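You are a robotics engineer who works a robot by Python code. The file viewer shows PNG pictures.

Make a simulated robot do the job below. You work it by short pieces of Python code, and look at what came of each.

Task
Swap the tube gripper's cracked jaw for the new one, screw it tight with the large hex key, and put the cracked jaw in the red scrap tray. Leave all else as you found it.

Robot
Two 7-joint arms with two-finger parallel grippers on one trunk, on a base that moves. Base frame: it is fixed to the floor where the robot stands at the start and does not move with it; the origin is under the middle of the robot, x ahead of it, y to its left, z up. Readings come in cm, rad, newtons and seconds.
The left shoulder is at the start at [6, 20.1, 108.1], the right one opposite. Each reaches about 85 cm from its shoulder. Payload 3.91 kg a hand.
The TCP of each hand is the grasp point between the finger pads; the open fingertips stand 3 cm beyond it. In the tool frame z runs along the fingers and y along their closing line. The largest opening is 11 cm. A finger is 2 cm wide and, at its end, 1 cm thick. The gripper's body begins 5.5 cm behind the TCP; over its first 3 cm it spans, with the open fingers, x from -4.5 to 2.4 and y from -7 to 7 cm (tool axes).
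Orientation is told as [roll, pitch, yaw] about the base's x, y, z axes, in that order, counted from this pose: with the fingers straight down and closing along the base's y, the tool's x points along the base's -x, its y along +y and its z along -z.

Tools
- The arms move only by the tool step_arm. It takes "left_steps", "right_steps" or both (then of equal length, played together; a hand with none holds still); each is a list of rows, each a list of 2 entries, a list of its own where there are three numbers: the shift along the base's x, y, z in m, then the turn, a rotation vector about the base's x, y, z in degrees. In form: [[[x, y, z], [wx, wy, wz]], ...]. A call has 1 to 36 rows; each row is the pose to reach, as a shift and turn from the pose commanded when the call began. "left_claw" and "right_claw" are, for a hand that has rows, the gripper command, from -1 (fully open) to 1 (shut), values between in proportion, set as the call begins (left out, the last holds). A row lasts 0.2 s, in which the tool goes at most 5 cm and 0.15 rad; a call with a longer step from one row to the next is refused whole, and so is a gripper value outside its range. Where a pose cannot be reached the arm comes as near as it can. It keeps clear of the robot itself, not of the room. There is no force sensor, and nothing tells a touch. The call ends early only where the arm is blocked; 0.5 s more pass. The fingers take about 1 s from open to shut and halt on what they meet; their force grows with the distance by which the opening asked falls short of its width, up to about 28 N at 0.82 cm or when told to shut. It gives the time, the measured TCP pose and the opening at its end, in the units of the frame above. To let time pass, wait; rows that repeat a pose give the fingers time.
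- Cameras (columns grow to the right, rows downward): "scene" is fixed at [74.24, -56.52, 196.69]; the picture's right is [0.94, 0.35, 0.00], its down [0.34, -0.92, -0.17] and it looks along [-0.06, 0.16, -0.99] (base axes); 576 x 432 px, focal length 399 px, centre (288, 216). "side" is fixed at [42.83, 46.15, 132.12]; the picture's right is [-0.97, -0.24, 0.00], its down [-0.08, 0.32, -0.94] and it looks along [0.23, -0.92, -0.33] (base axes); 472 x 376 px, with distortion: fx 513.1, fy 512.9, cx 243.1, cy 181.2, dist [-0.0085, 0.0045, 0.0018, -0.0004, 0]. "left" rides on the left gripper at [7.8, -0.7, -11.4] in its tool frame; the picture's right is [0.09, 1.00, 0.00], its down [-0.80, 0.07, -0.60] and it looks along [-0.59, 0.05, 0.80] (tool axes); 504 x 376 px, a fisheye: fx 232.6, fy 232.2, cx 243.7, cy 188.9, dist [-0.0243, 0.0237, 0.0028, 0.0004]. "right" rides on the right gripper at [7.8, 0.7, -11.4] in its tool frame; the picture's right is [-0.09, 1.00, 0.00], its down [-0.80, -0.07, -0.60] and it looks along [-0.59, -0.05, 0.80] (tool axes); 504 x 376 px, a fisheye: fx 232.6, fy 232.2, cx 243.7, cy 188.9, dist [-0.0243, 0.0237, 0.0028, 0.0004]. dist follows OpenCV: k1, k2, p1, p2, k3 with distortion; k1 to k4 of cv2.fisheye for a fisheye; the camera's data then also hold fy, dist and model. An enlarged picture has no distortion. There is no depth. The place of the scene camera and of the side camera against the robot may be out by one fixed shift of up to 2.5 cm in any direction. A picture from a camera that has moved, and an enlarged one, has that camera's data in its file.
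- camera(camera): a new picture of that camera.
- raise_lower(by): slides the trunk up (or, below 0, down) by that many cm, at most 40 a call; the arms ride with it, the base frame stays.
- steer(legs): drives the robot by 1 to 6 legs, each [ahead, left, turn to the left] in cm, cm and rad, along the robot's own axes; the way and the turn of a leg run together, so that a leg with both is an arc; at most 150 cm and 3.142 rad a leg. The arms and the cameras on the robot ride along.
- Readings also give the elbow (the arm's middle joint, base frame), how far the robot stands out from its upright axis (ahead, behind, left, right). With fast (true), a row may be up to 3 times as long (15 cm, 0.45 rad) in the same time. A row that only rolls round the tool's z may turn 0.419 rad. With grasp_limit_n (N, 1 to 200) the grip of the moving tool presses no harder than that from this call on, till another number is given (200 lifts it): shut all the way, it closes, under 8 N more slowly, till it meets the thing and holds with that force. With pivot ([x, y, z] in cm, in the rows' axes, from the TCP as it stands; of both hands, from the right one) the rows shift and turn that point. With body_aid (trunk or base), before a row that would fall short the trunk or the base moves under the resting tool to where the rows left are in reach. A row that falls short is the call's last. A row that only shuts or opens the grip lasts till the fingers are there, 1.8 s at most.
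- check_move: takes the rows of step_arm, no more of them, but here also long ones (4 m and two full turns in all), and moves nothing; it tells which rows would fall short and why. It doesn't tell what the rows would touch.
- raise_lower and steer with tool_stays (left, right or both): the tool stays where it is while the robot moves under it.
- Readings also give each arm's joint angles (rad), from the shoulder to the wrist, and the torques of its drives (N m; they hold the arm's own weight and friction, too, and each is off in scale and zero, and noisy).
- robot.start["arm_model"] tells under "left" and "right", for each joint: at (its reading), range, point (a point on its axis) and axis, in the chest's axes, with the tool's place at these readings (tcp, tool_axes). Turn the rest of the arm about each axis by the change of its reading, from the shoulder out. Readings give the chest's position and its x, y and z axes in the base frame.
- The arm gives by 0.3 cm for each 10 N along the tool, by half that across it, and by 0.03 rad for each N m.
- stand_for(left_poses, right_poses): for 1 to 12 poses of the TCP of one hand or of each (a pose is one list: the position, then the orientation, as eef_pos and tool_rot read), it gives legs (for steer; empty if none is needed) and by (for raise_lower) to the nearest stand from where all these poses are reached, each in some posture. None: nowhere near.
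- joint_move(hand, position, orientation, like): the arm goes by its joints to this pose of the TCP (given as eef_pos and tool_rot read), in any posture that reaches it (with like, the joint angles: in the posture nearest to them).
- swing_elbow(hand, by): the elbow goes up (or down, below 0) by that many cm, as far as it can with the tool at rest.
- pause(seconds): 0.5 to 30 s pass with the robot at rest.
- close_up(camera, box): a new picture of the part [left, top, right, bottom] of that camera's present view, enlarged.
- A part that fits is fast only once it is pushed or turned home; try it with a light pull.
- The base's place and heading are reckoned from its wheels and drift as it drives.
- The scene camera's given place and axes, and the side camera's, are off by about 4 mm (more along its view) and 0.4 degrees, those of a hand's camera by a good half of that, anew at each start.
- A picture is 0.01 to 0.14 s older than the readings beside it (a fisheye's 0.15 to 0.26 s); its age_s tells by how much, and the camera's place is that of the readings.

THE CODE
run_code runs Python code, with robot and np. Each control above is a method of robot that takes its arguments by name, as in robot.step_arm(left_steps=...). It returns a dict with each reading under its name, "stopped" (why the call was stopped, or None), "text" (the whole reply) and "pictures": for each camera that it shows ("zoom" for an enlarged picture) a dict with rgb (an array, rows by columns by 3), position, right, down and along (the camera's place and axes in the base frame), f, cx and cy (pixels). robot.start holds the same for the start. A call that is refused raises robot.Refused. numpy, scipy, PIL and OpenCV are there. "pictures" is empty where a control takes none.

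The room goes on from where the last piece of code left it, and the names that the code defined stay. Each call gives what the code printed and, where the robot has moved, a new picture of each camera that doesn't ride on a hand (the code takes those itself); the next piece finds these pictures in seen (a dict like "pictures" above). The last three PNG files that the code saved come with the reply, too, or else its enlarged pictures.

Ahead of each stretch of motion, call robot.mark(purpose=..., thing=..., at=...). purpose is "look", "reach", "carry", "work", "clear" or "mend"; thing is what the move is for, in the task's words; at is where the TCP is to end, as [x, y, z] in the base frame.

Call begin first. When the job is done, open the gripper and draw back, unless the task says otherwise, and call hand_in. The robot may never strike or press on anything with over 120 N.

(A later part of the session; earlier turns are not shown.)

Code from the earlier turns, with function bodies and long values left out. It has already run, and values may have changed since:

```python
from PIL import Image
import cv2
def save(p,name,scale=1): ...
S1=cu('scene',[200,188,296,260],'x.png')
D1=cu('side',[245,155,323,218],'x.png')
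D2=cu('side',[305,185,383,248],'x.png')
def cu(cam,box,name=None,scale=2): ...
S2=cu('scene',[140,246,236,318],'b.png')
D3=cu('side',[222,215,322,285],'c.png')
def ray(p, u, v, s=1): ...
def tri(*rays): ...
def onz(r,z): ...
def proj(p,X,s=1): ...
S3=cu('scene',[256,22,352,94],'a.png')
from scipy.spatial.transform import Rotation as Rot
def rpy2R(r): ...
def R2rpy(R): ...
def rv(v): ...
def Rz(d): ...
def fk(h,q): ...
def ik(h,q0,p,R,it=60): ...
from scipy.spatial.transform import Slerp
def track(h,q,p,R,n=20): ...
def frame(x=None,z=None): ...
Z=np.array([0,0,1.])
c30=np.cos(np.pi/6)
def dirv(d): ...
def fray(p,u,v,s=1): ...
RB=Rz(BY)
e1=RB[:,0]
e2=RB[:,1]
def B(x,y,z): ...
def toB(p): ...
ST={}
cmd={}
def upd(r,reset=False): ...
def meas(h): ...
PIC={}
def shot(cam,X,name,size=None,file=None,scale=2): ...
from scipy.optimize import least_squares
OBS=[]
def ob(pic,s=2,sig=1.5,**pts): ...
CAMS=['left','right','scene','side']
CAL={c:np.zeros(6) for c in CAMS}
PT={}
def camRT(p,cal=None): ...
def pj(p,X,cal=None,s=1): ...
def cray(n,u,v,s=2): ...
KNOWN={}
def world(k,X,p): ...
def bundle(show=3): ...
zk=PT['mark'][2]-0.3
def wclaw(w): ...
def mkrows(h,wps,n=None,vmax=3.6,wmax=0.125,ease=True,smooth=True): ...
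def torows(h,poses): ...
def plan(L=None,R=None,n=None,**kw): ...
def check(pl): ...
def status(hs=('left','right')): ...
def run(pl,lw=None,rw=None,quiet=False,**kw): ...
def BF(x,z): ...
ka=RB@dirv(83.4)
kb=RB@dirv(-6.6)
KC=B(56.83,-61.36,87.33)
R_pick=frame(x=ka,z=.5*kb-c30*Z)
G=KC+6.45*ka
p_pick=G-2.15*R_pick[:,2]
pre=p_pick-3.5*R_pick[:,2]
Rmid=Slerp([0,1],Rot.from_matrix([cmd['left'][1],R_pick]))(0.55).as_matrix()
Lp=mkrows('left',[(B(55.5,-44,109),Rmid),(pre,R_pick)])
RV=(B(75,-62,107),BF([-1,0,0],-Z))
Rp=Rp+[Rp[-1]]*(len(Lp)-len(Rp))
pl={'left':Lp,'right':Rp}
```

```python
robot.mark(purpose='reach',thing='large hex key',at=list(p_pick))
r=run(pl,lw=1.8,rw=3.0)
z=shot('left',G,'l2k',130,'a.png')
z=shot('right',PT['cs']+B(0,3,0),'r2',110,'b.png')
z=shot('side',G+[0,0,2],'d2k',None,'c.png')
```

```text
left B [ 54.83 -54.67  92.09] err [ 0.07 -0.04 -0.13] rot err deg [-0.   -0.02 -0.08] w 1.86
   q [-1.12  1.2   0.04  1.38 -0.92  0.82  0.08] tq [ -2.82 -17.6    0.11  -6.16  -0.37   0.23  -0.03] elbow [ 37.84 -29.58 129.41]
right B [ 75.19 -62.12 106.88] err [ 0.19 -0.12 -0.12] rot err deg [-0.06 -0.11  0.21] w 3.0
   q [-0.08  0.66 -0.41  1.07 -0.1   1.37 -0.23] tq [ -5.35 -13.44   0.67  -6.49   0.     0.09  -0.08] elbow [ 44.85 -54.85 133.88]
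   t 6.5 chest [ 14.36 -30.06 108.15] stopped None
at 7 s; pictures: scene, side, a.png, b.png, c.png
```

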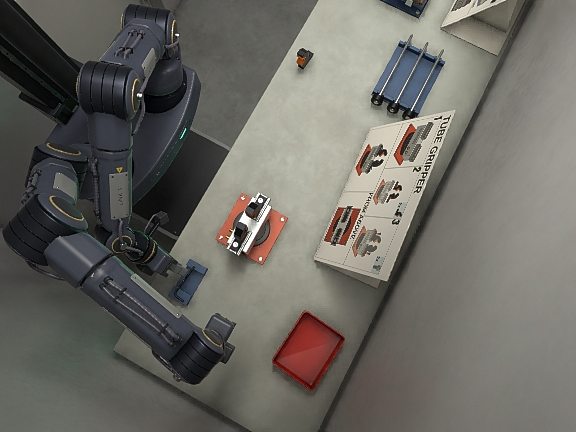

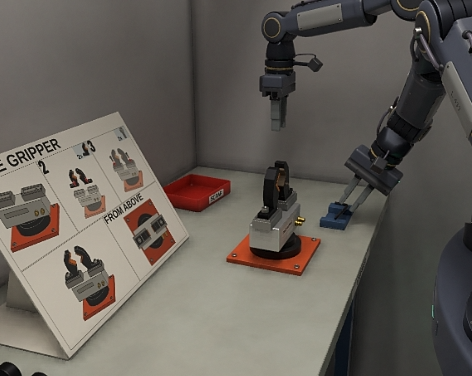

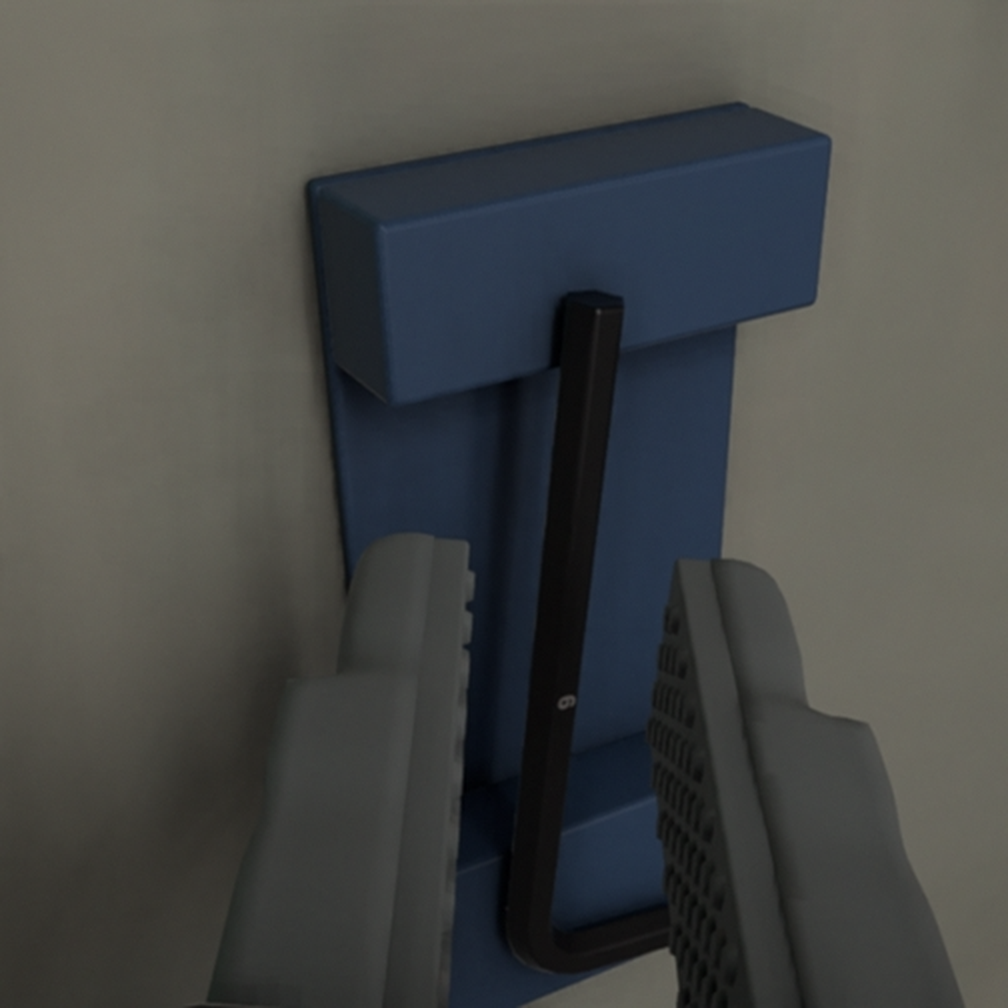

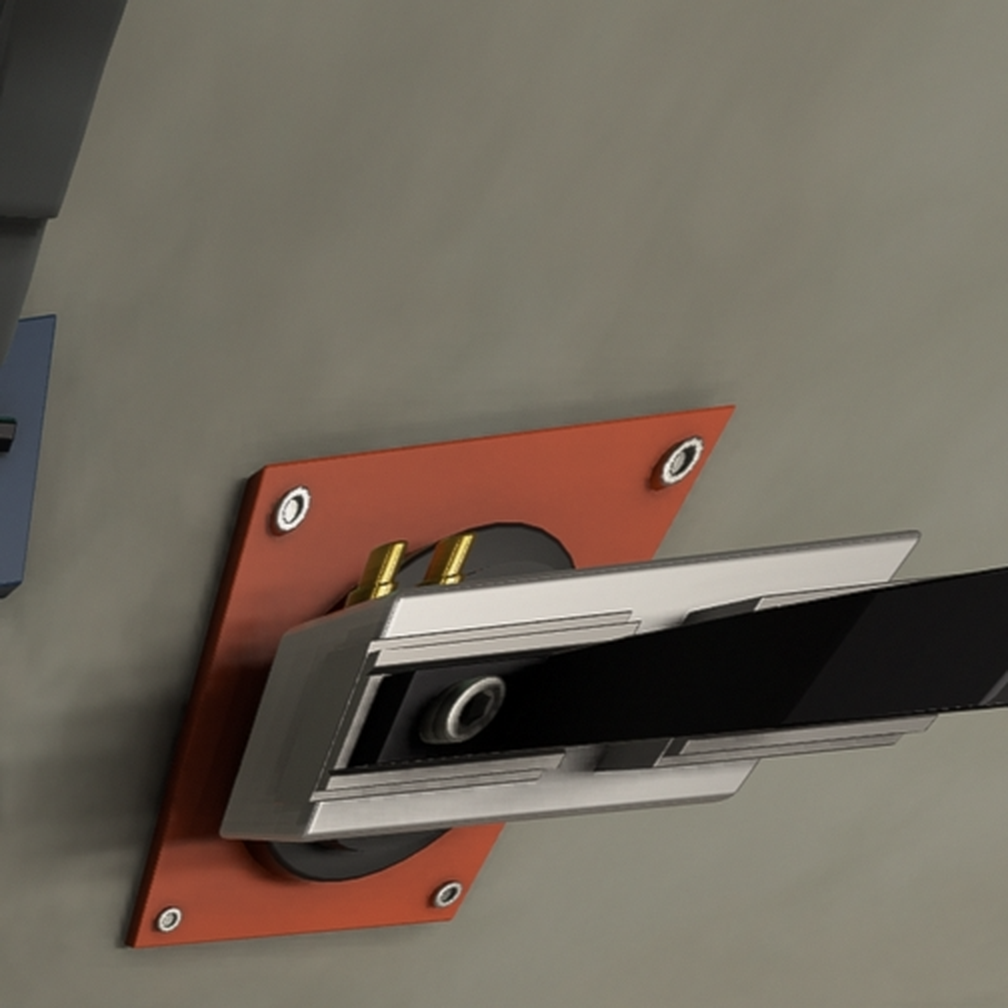

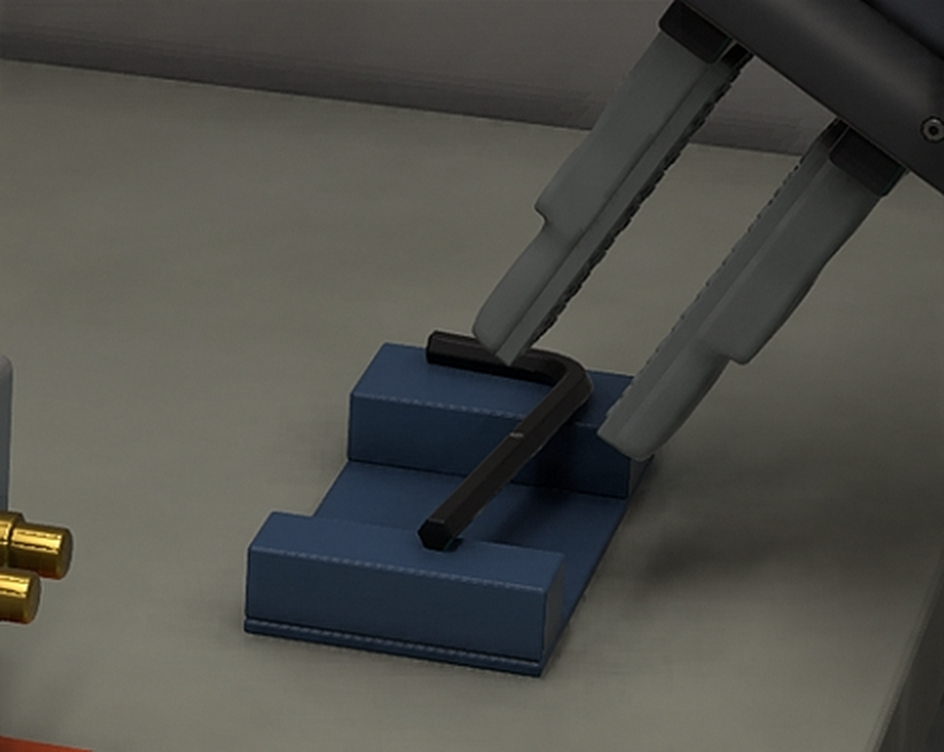

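```python
ob('l2k',mark=(566,703),h1=(385,228),h2=(831,138),h3=(816,303),h4=(393,404))
ob('r2',pA=(292,510),pB=(681,461),pC=(448,894),pD=(169,919),plA=(265,466),plB=(735,406),plC=(454,919),cs=(474,708))
ob('d2k',mark=(517,436),h1=(545,592),h2=(249,548),h3=(273,513),h4=(565,553),h6=(352,397),h7=(383,344))
KNOWN['L_e']=(np.array([1,-.96,3]),(0.06,0.05,0.08)); KNOWN['L_f']=(np.array([1,.96,3]),(0.06,0.05,0.08))
ob('l2k',sig=3,L_e=(469,541),L_f=(678,560)); ob('d2k',L_e=(598,433),L_f=(508,366))
bundle()
for k in ['L_e','L_f']: print(k,PT[k])
for k in ['cs','gs','mark','h1','h4','h5']: print(k,toB(PT[k]))
zk=PT['mark'][2]-0.3
a1=[onz(cray('r1k',*uv),zk+0.3) for uv in [(811,521),(380,512),(289,680),(296,570)]]
a2=[onz(cray('S2',*uv),zk+0.3) for uv in [(650,244),(452,512),(517,665),(436,604)]]
print([toB(x) for x in a1]);print([toB(x) for x in a2])
p,R=meas('left'); print('mark in tool',R.T@(PT['mark']-[0,0,.3]-p),'tip',R.T@(a2[0]-[0,0,.3]-p),'near bend',R.T@(a2[1]-[0,0,.3]-p))
print('holder floor z', tri(cray('l2k',338,365),cray('d2k',562,600)))
```

```text
left [-0.5  -0.03  0.1 ] [-0.28 -0.03  0.09]
right [-0.07  0.16  0.01] [-0.19 -0.1  -0.15]
scene [0.83 1.38 0.47] [-0.6   0.31 -0.34]
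side [ 1.09  1.3  -0.04] [ 0.28 -0.48  0.32]
rms 0.7820016288595584
  worst ('r2', 'pC') 2.0
  worst ('l1f', 'L_a') 1.9
  worst ('l2k', 'h1') 1.8
L_e [ 1.07 -0.95  2.94]
L_f [1.06 1.07 2.96]
cs [ 66.66 -42.19  97.08]
gs [ 66.59 -29.35  97.14]
mark [ 57.72 -57.17  87.41]
h1 [ 55.99 -51.42  86.76]
h4 [ 55.99 -53.22  86.78]
h5 [ 56.   -59.77  86.74]
[array([ 58.17, -52.43,  87.41]), array([ 57.36, -60.1 ,  87.41]), array([ 60.45, -61.98,  87.41]), array([ 58.32, -61.68,  87.41])]
[array([ 58.23, -52.49,  87.41]), array([ 57.39, -59.76,  87.41]), array([ 60.41, -61.95,  87.41]), array([ 58.13, -61.67,  87.41])]
mark in tool [-2.15  0.25  5.89] tip [2.57 0.21 5.87] near bend [-4.76  0.22  5.88]
holder floor z (array([ 47.94, -60.32,  85.88]), [0.07566684212279498, 0.07566684212279524])
at 7 s; pictures: none, as the robot has not moved
```

```python
p,R=meas('left')
tgt=cmd['left'][0]+R@np.array([-0.05,0.17,5.88-2.15])
r=run(plan(L=[(tgt,cmd['left'][1])],n=5),lw=1.4)
z=shot('side',G+[0,0,1],'d3k',None,'a.png')
```

```text
left B [ 56.82 -54.9   89.03] err [ 0.06  0.02 -0.05] rot err deg [-0.24 -0.11  0.09] w 1.4
   q [-1.09  1.28  0.01  1.32 -0.94  0.77  0.08] tq [ -3.43 -19.53   0.07  -5.79  -0.36   0.19   0.03] elbow [ 39.21 -30.93 126.93]
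   t 8.1 chest [ 14.37 -30.07 108.15] stopped None
at 8 s; pictures: scene, side, a.png
```

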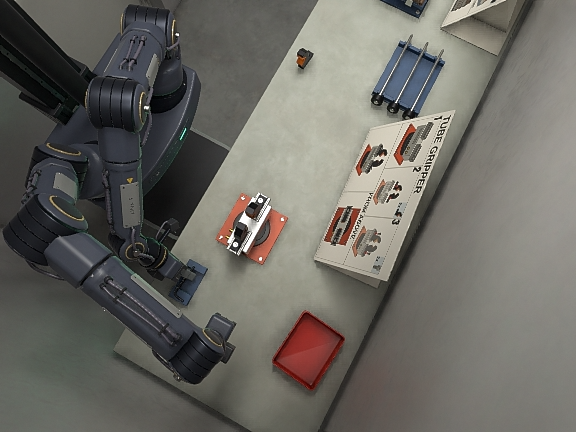

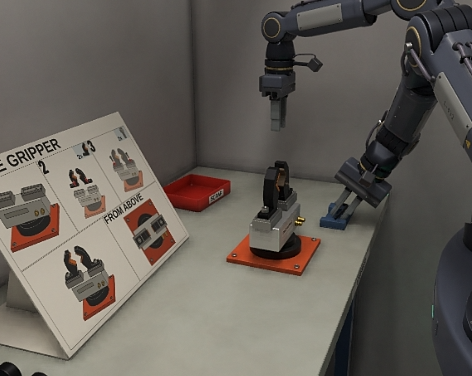

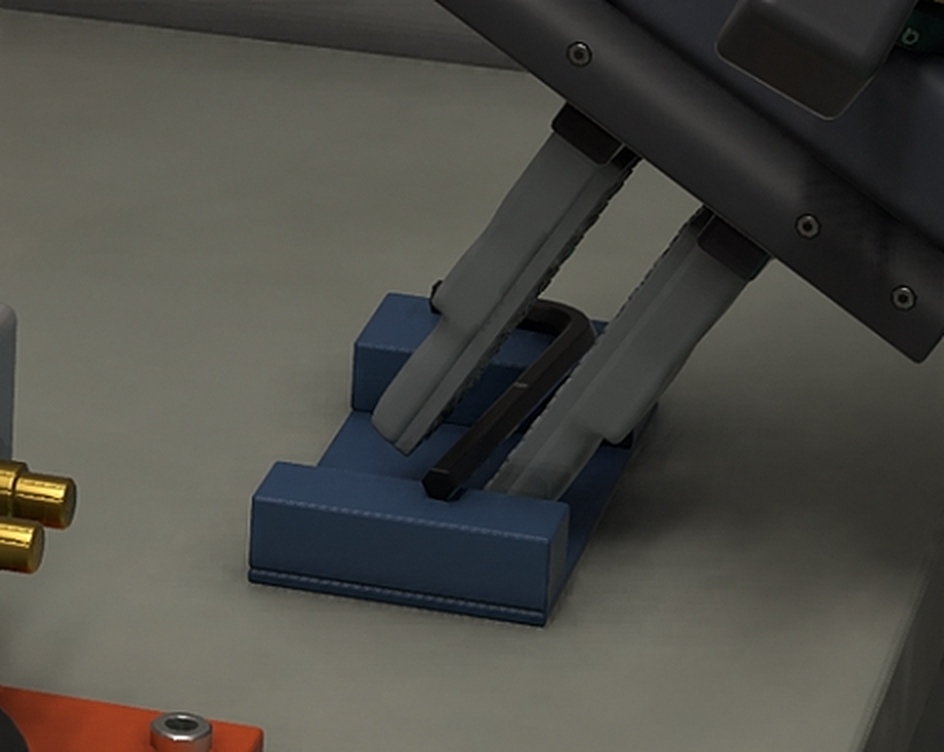

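```python
def grip(h,w,**kw):
    return run({h:[cmd[h]]},**{('lw' if h=='left' else 'rw'):w},**kw)
r=grip('left',0)
PICK_CMD=cmd['left']; PICK_MEAS=meas('left')
z=shot('side',G+[0,0,1],'d4k',None,'a.png')
z=shot('left',G,'l4k',130,'b.png')
```

```text
left B [ 56.83 -55.01  89.06] err [ 0.07 -0.09 -0.02] rot err deg [-0.05  0.1   0.09] w 0.52
   q [-1.09  1.28  0.01  1.32 -0.94  0.77  0.08] tq [ -3.17 -18.68   0.29  -6.04  -0.36   0.18  -0.01] elbow [ 39.21 -30.93 126.93]
   t 9.1 chest [ 14.37 -30.07 108.15] stopped None
at 9 s; pictures: scene, side, a.png, b.png
```

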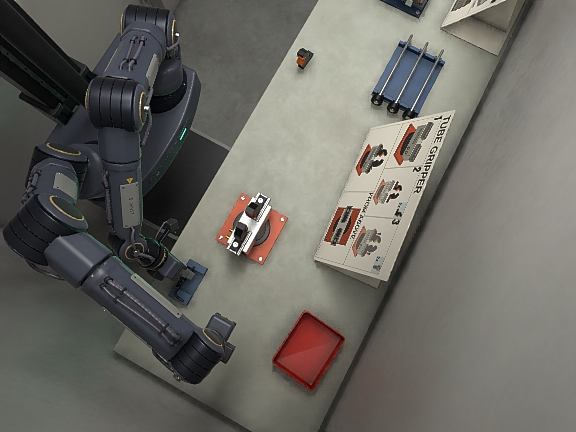

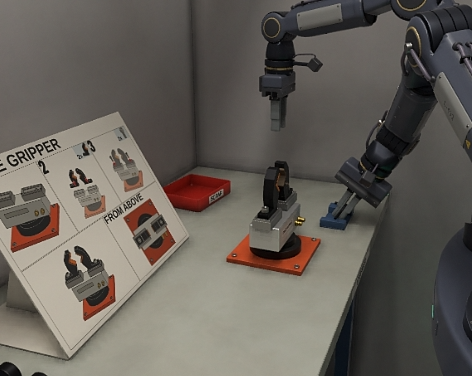

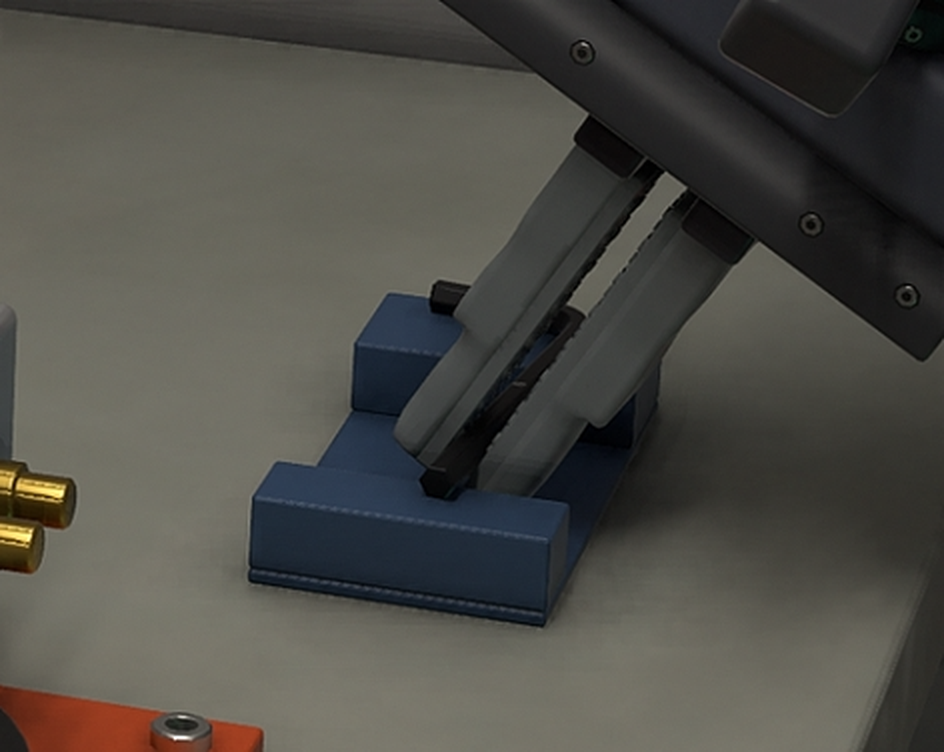

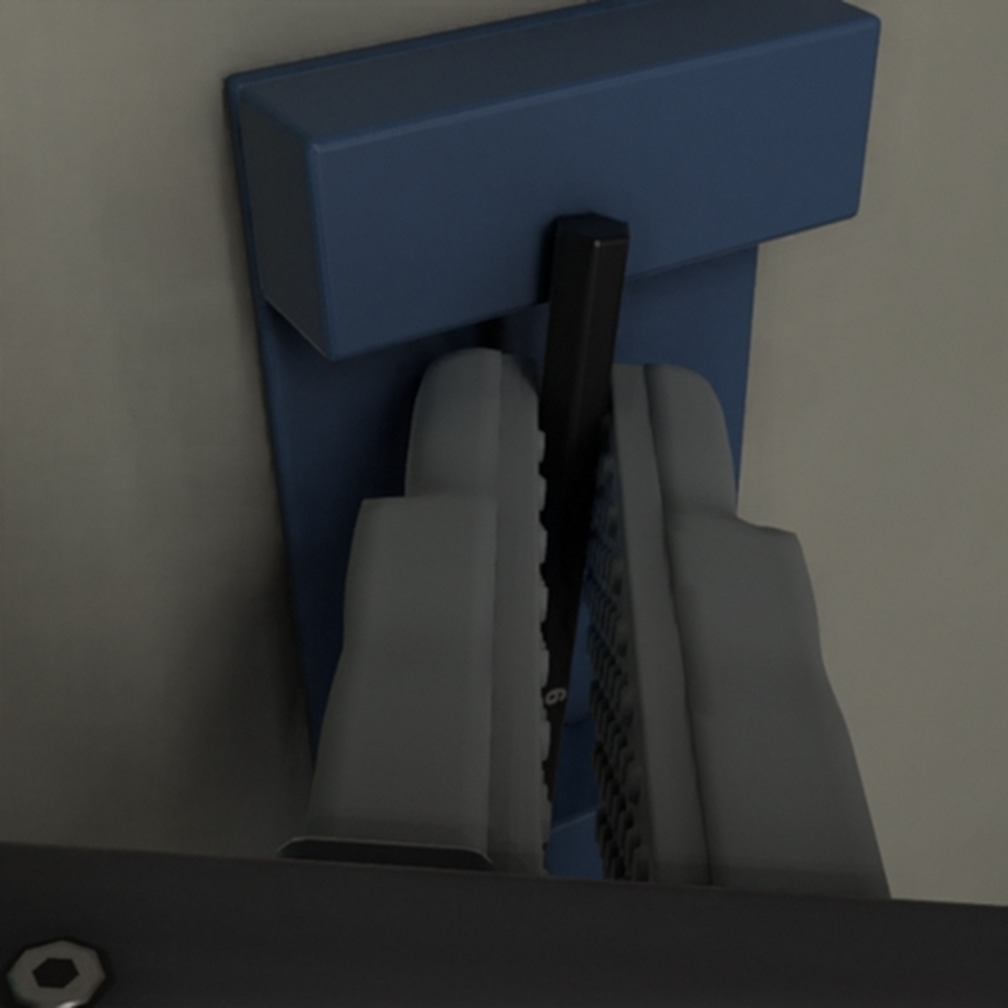

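```python
def crop(n,c,half,file,mag=None,gamma=1.0,marks=None,lines=None):
    """c: centre in picture px (scale 1); saves a magnified crop; returns (x0,y0,mag)"""
    a=PIC[n]['rgb']; x0=int(round(c[0]-half)); y0=int(round(c[1]-half)); mag=mag or int(960/(2*half))
    im=Image.fromarray(a).crop((x0,y0,x0+2*half,y0+2*half)).resize((2*half*mag,)*2,Image.BICUBIC)
    a=(255*(np.asarray(im)/255.)**gamma).astype(np.uint8).copy()
    for m in (marks if marks is not None else []):
        q=(np.array(m)-[x0,y0])*mag; cv2.circle(a,(int(q[0]),int(q[1])),3,(255,0,0),-1)
    for l in (lines if lines is not None else []):
        q=((np.array(l)-[x0,y0])*mag*8).astype(np.int32); cv2.polylines(a,[q],False,(0,255,0),1,cv2.LINE_AA,3)
    Image.fromarray(a).save(file); return x0,y0,mag
def rectify(n,X,half,file=None,N=600,gamma=1.0,u=None,v=None):
    """picture of the plane through X (default horizontal): right=e1, up=e2"""
    u=e1 if u is None else u; v=e2 if v is None else v
    g=(np.arange(N)+.5)/N*2*half-half
    P=np.array(X)+g[None,:,None]*u-g[:,None,None]*v
    uv=pj(PIC[n],P)-0.5
    a=cv2.remap(PIC[n]['rgb'],uv[...,0].astype(np.float32),uv[...,1].astype(np.float32),cv2.INTER_CUBIC)
    a=(255*(a/255.)**gamma).astype(np.uint8)
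    if file: Image.fromarray(a).save(file)
    return a
def hexdraw(a,ang,half,c=(0,0),af=0.62,head=True):
    N=a.shape[0]; s=N/2/half; a=a.copy()
    q=np.array([[N/2+s*(c[0]+af/2/c30*np.cos(np.radians(ang+60*i))),N/2-s*(c[1]+af/2/c30*np.sin(np.radians(ang+60*i)))] for i in range(7)])
    cv2.polylines(a,[(q*8).astype(np.int32)],False,(0,255,0),1,cv2.LINE_AA,3)
    if head: cv2.circle(a,(int(N/2+s*c[0]),int(N/2-s*c[1])),int(0.65*s),(255,0,0),1,cv2.LINE_AA)
    return a
shot('right',PT['cs'],'r4',50)
ims=[rectify(n,PT['cs'],1.0,N=450,gamma=.7) for n in('l1f','r4','S1')]
Image.fromarray(np.vstack([np.hstack(ims),np.hstack([hexdraw(a,0,1.0) for a in ims])])).save('a.png')
print(PIC['r4']['f'])
```

```text
338.6
at 9 s; pictures: a.png
```

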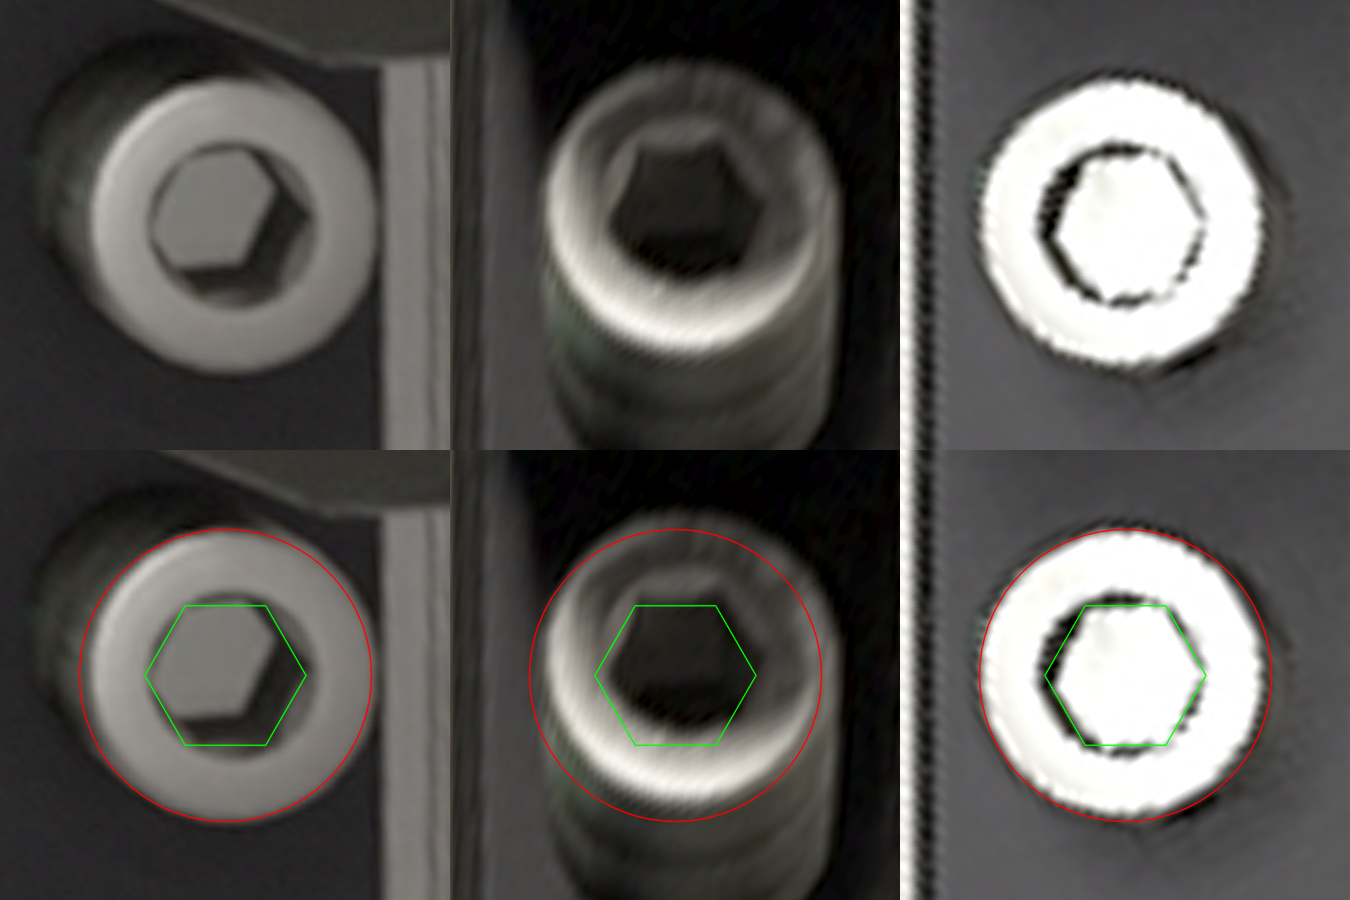

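```python
print(PIC['r4']['rgb'].shape)
for s in (60,70,84,100):
    z=shot('right',PT['cs'],'tmp',s); print(s,z['f'],z['rgb'].shape)
LA,LB=9.17,3.33   # corner to long tip, corner to short tip
# key frame: origin at the corner, x along the long arm, y along the short arm
KEY={'hand':'left','p':np.array([-6.55,0,2.15]),'R':np.c_[[1,0,0],[0,c30,.5],np.cross([1,0,0],[0,c30,.5])]}
def tool_for_key(Cw,Rk,K=None):
    K=K or KEY; R=Rk@K['R'].T; return Cw-R@K['p'],R
def key_world(pose=None,K=None):
    K=K or KEY; p,R=pose or meas(K['hand']); return p+R@K['p'],R@K['R']
def lever(phi,h,off=(0,0)):
    a=RB@dirv(phi); Rk=np.c_[a,-Z,np.cross(a,-Z)]
    return tool_for_key(PT['cs']+B(off[0],off[1],h+LB),Rk)
w1=(cmd['left'][0]+B(-0.5,0,4),cmd['left'][1])
w2=(B(56,-52,100),BF([-1,.25,-.95],[.66,-.25,-.71]))
w3=lever(-116.5,2.0,(-1.2,-1.8)); w4=lever(-116.5,0.7)
print(toB(w3[0]),toB(w4[0]),RB.T@w4[1])
pl=plan(L=[w1,w2,w3,w4],vmax=2.5); print(len(pl['left']))
r=check(pl)
```

```text
(504, 504, 3)
60 329.1 (504, 504, 3)
70 320.7 (504, 504, 3)
84 310.1 (504, 504, 3)
100 299.5 (504, 504, 3)
[ 60.87 -49.02 103.49] [ 62.07 -47.22 102.19] [[-0.45 -0.45  0.78]
 [-0.89  0.22 -0.39]
 [ 0.   -0.87 -0.5 ]]
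29
every row is in reach
at 9 s; pictures: scene, side, 060_zoom.png, 062_zoom.png, 064_zoom.png
```

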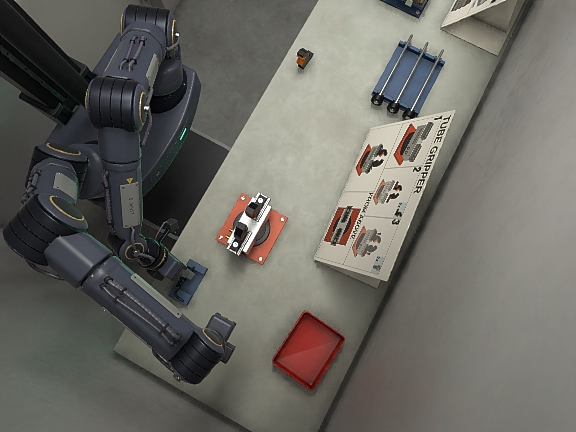

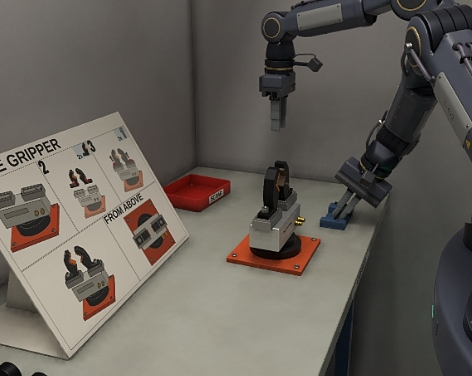

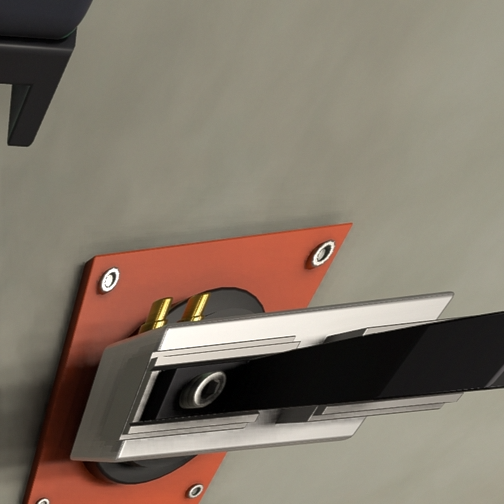

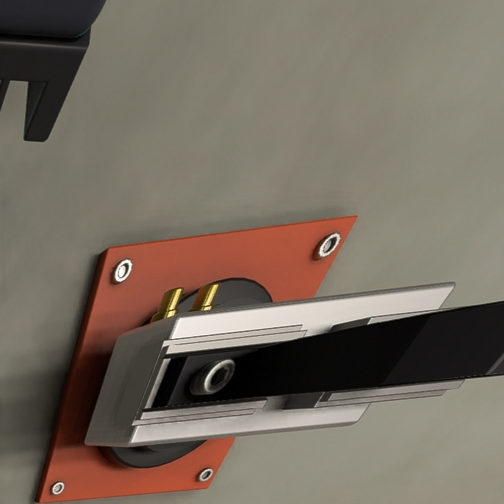

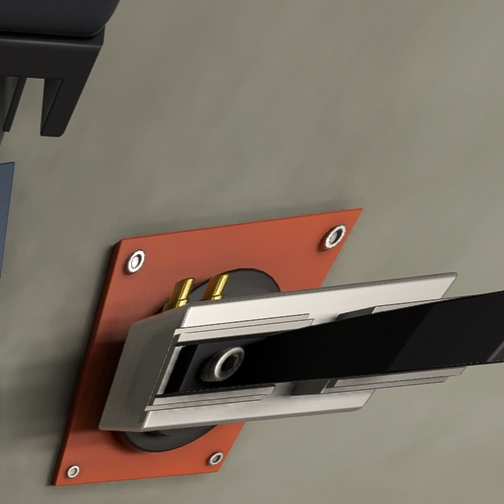

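```python
robot.mark(purpose='carry',thing='large hex key to the cracked jaw\'s screw',at=list(w4[0]))
r=run(pl)
def keylines(C,Rk):
    """edges of the key's two straight arms"""
    a,b,n=Rk.T; out=[]; rr=0.3/c30
    hs=[];hl=[]
    for i in range(7):
        t=np.radians(60*i); hs.append(C+LB*b+rr*(np.cos(t)*a+np.sin(t)*n)); hl.append(C+LA*a+rr*(np.cos(t)*b+np.sin(t)*n))
    out+=[np.array(hs),np.array(hl)]
    for i in range(6): out+=[np.array([hs[i],hs[i]-(LB-1)*b]),np.array([hl[i],hl[i]-(LA-1)*a])]
    return out
def circle(X,r,ax=Z):
    u=np.cross(ax,[.3,.9,.1]);u/=np.linalg.norm(u);v=np.cross(ax,u);t=np.linspace(0,2*np.pi,40)[:,None]
    return X+r*(np.cos(t)*u+np.sin(t)*v)
z=shot('right',PT['cs']+[0,0,1],'r5',50,'a.png')
z=shot('scene',PT['cs']+B(-1,-2,2),'s5',None,'b.png')
z=shot('side',PT['cs']+B(-2,-2,2),'d5',None,'c.png')
```

```text
left B [ 62.26 -47.31 102.19] err [ 0.19 -0.09  0.  ] rot err deg [0.11 0.09 0.02] w 0.52
   q [-0.1   1.59  1.35  1.86 -2.56  1.57  3.  ] tq [ -4.86 -14.67   5.33  -1.38  -1.11  -0.11   0.12] elbow [ 57.89 -10.46 109.08]
   t 16.3 chest [ 14.39 -30.   108.32] stopped None
at 16 s; pictures: scene, side, a.png, b.png, c.png
```

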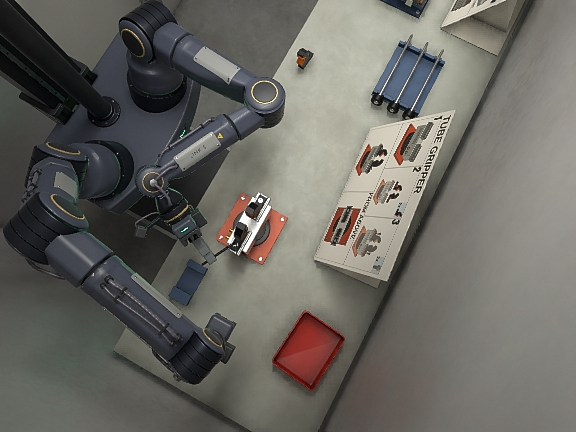

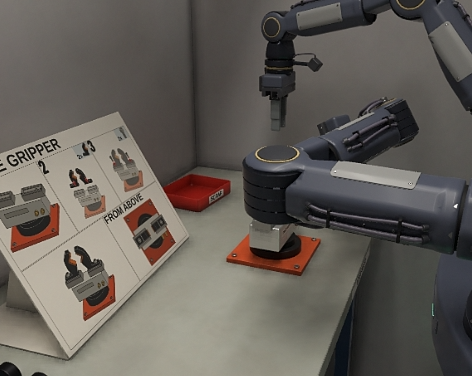

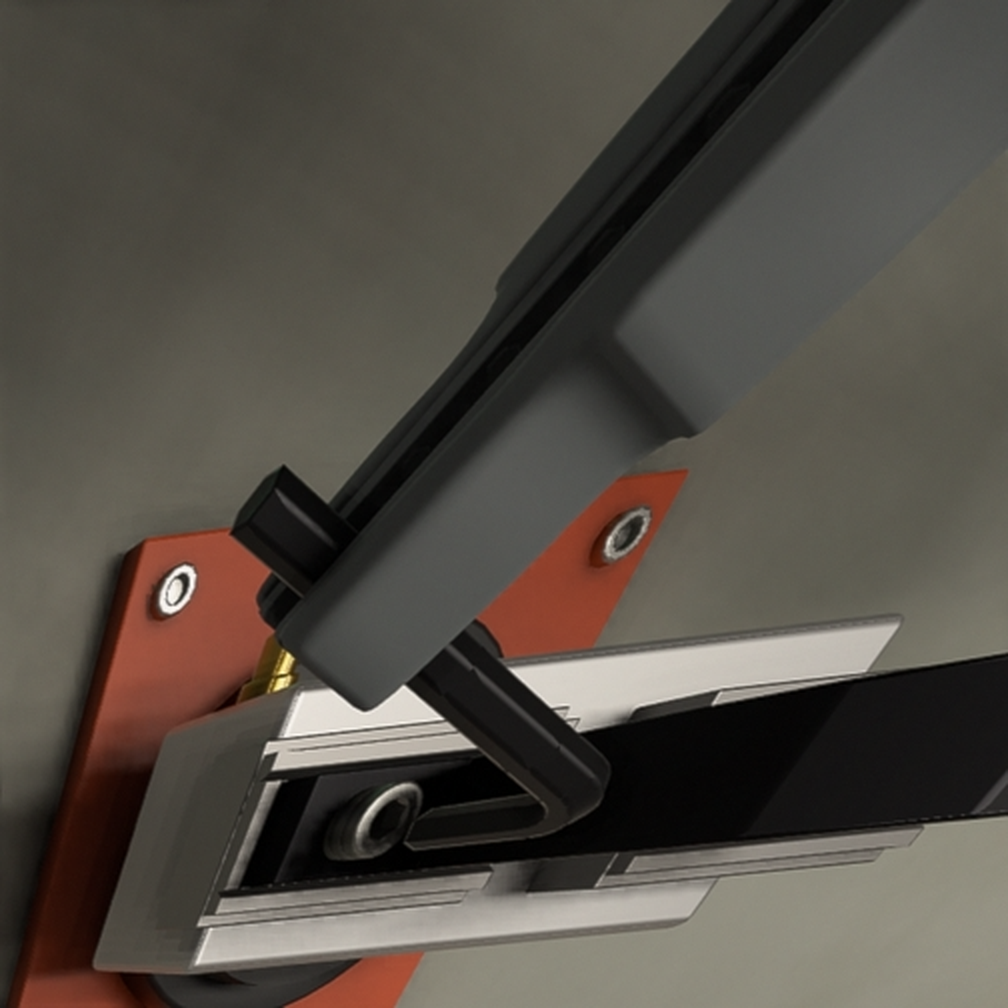

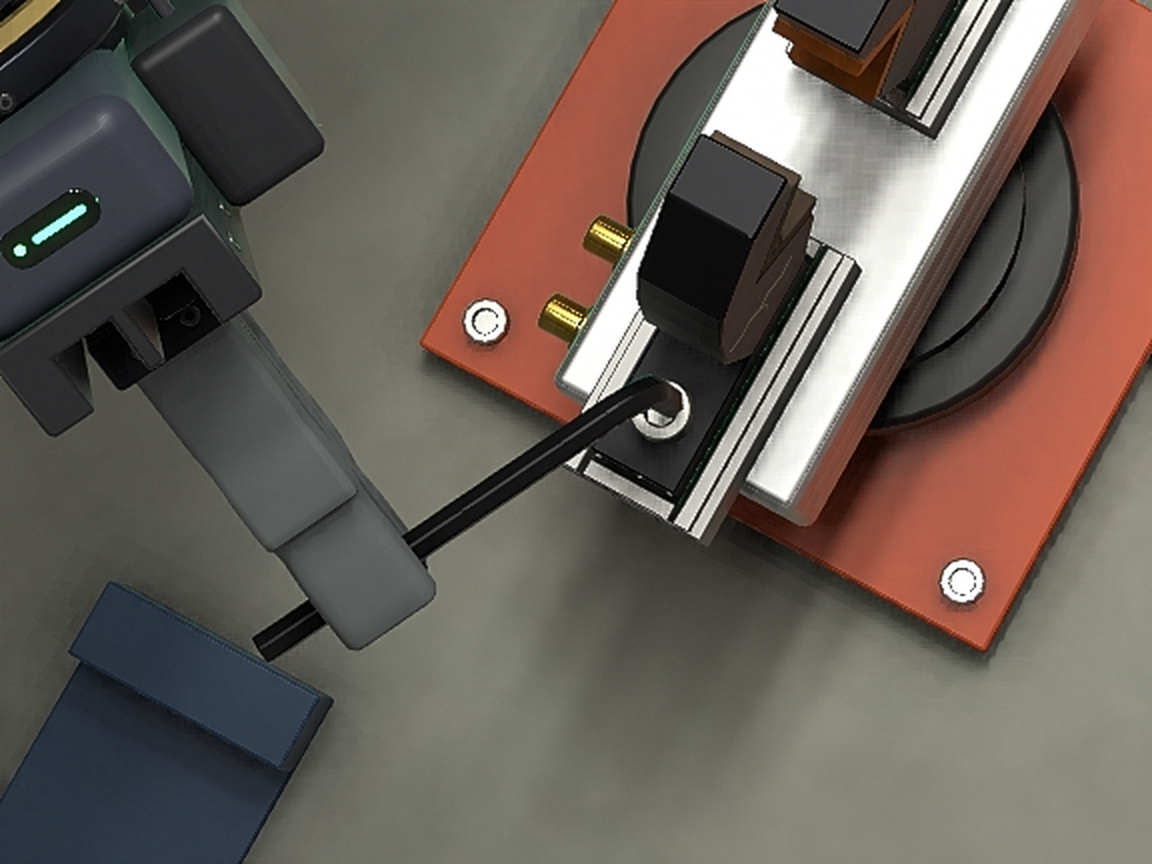

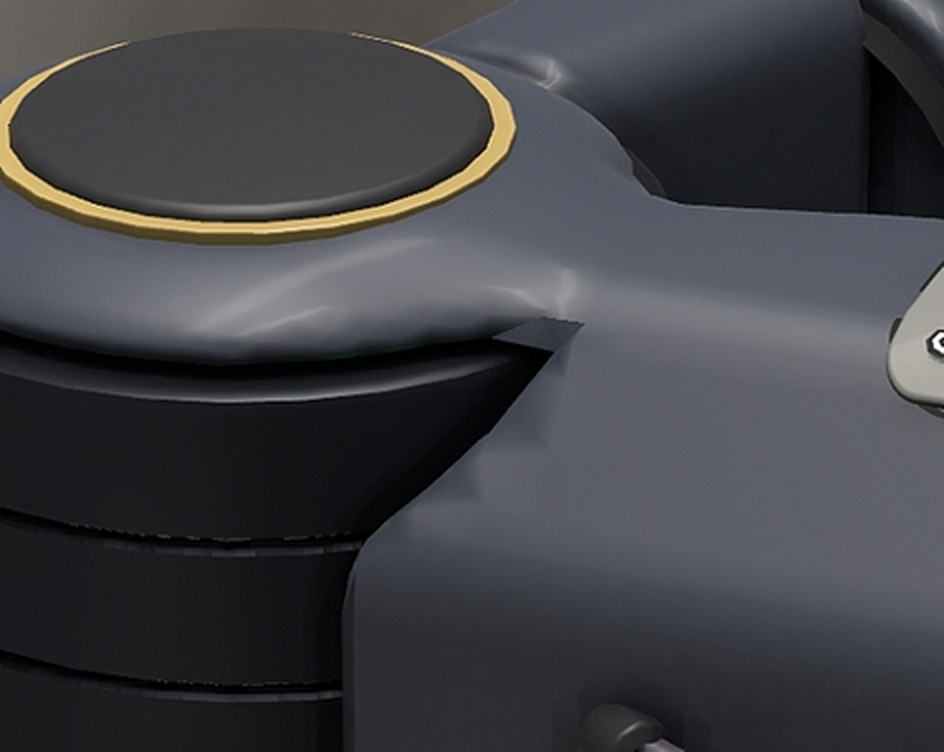

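```python
C,Rk=key_world(cmd['left'])
def overlay(n,X,half,file,C,Rk,gamma=.55,extra=()):
    p=PIC[n]; L=[pj(p,l) for l in keylines(C,Rk)]+[pj(p,circle(PT['cs'],.65))]+[pj(p,e) for e in extra]
    return crop(n,pj(p,X),half,file,gamma=gamma,lines=L)
print(overlay('r5',PT['cs']+[0,0,2],80,'a.png',C,Rk))
print(overlay('s5',PT['cs']+[0,0,2],40,'b.png',C,Rk))
print(crop('r5',pj(PIC['r5'],PT['cs']+[0,0,.5]),40,'c.png',gamma=.5))
```

```text
(153, 325, 6)
(284, 161, 12)
(158, 370, 12)
at 16 s; pictures: a.png, b.png, c.png
```

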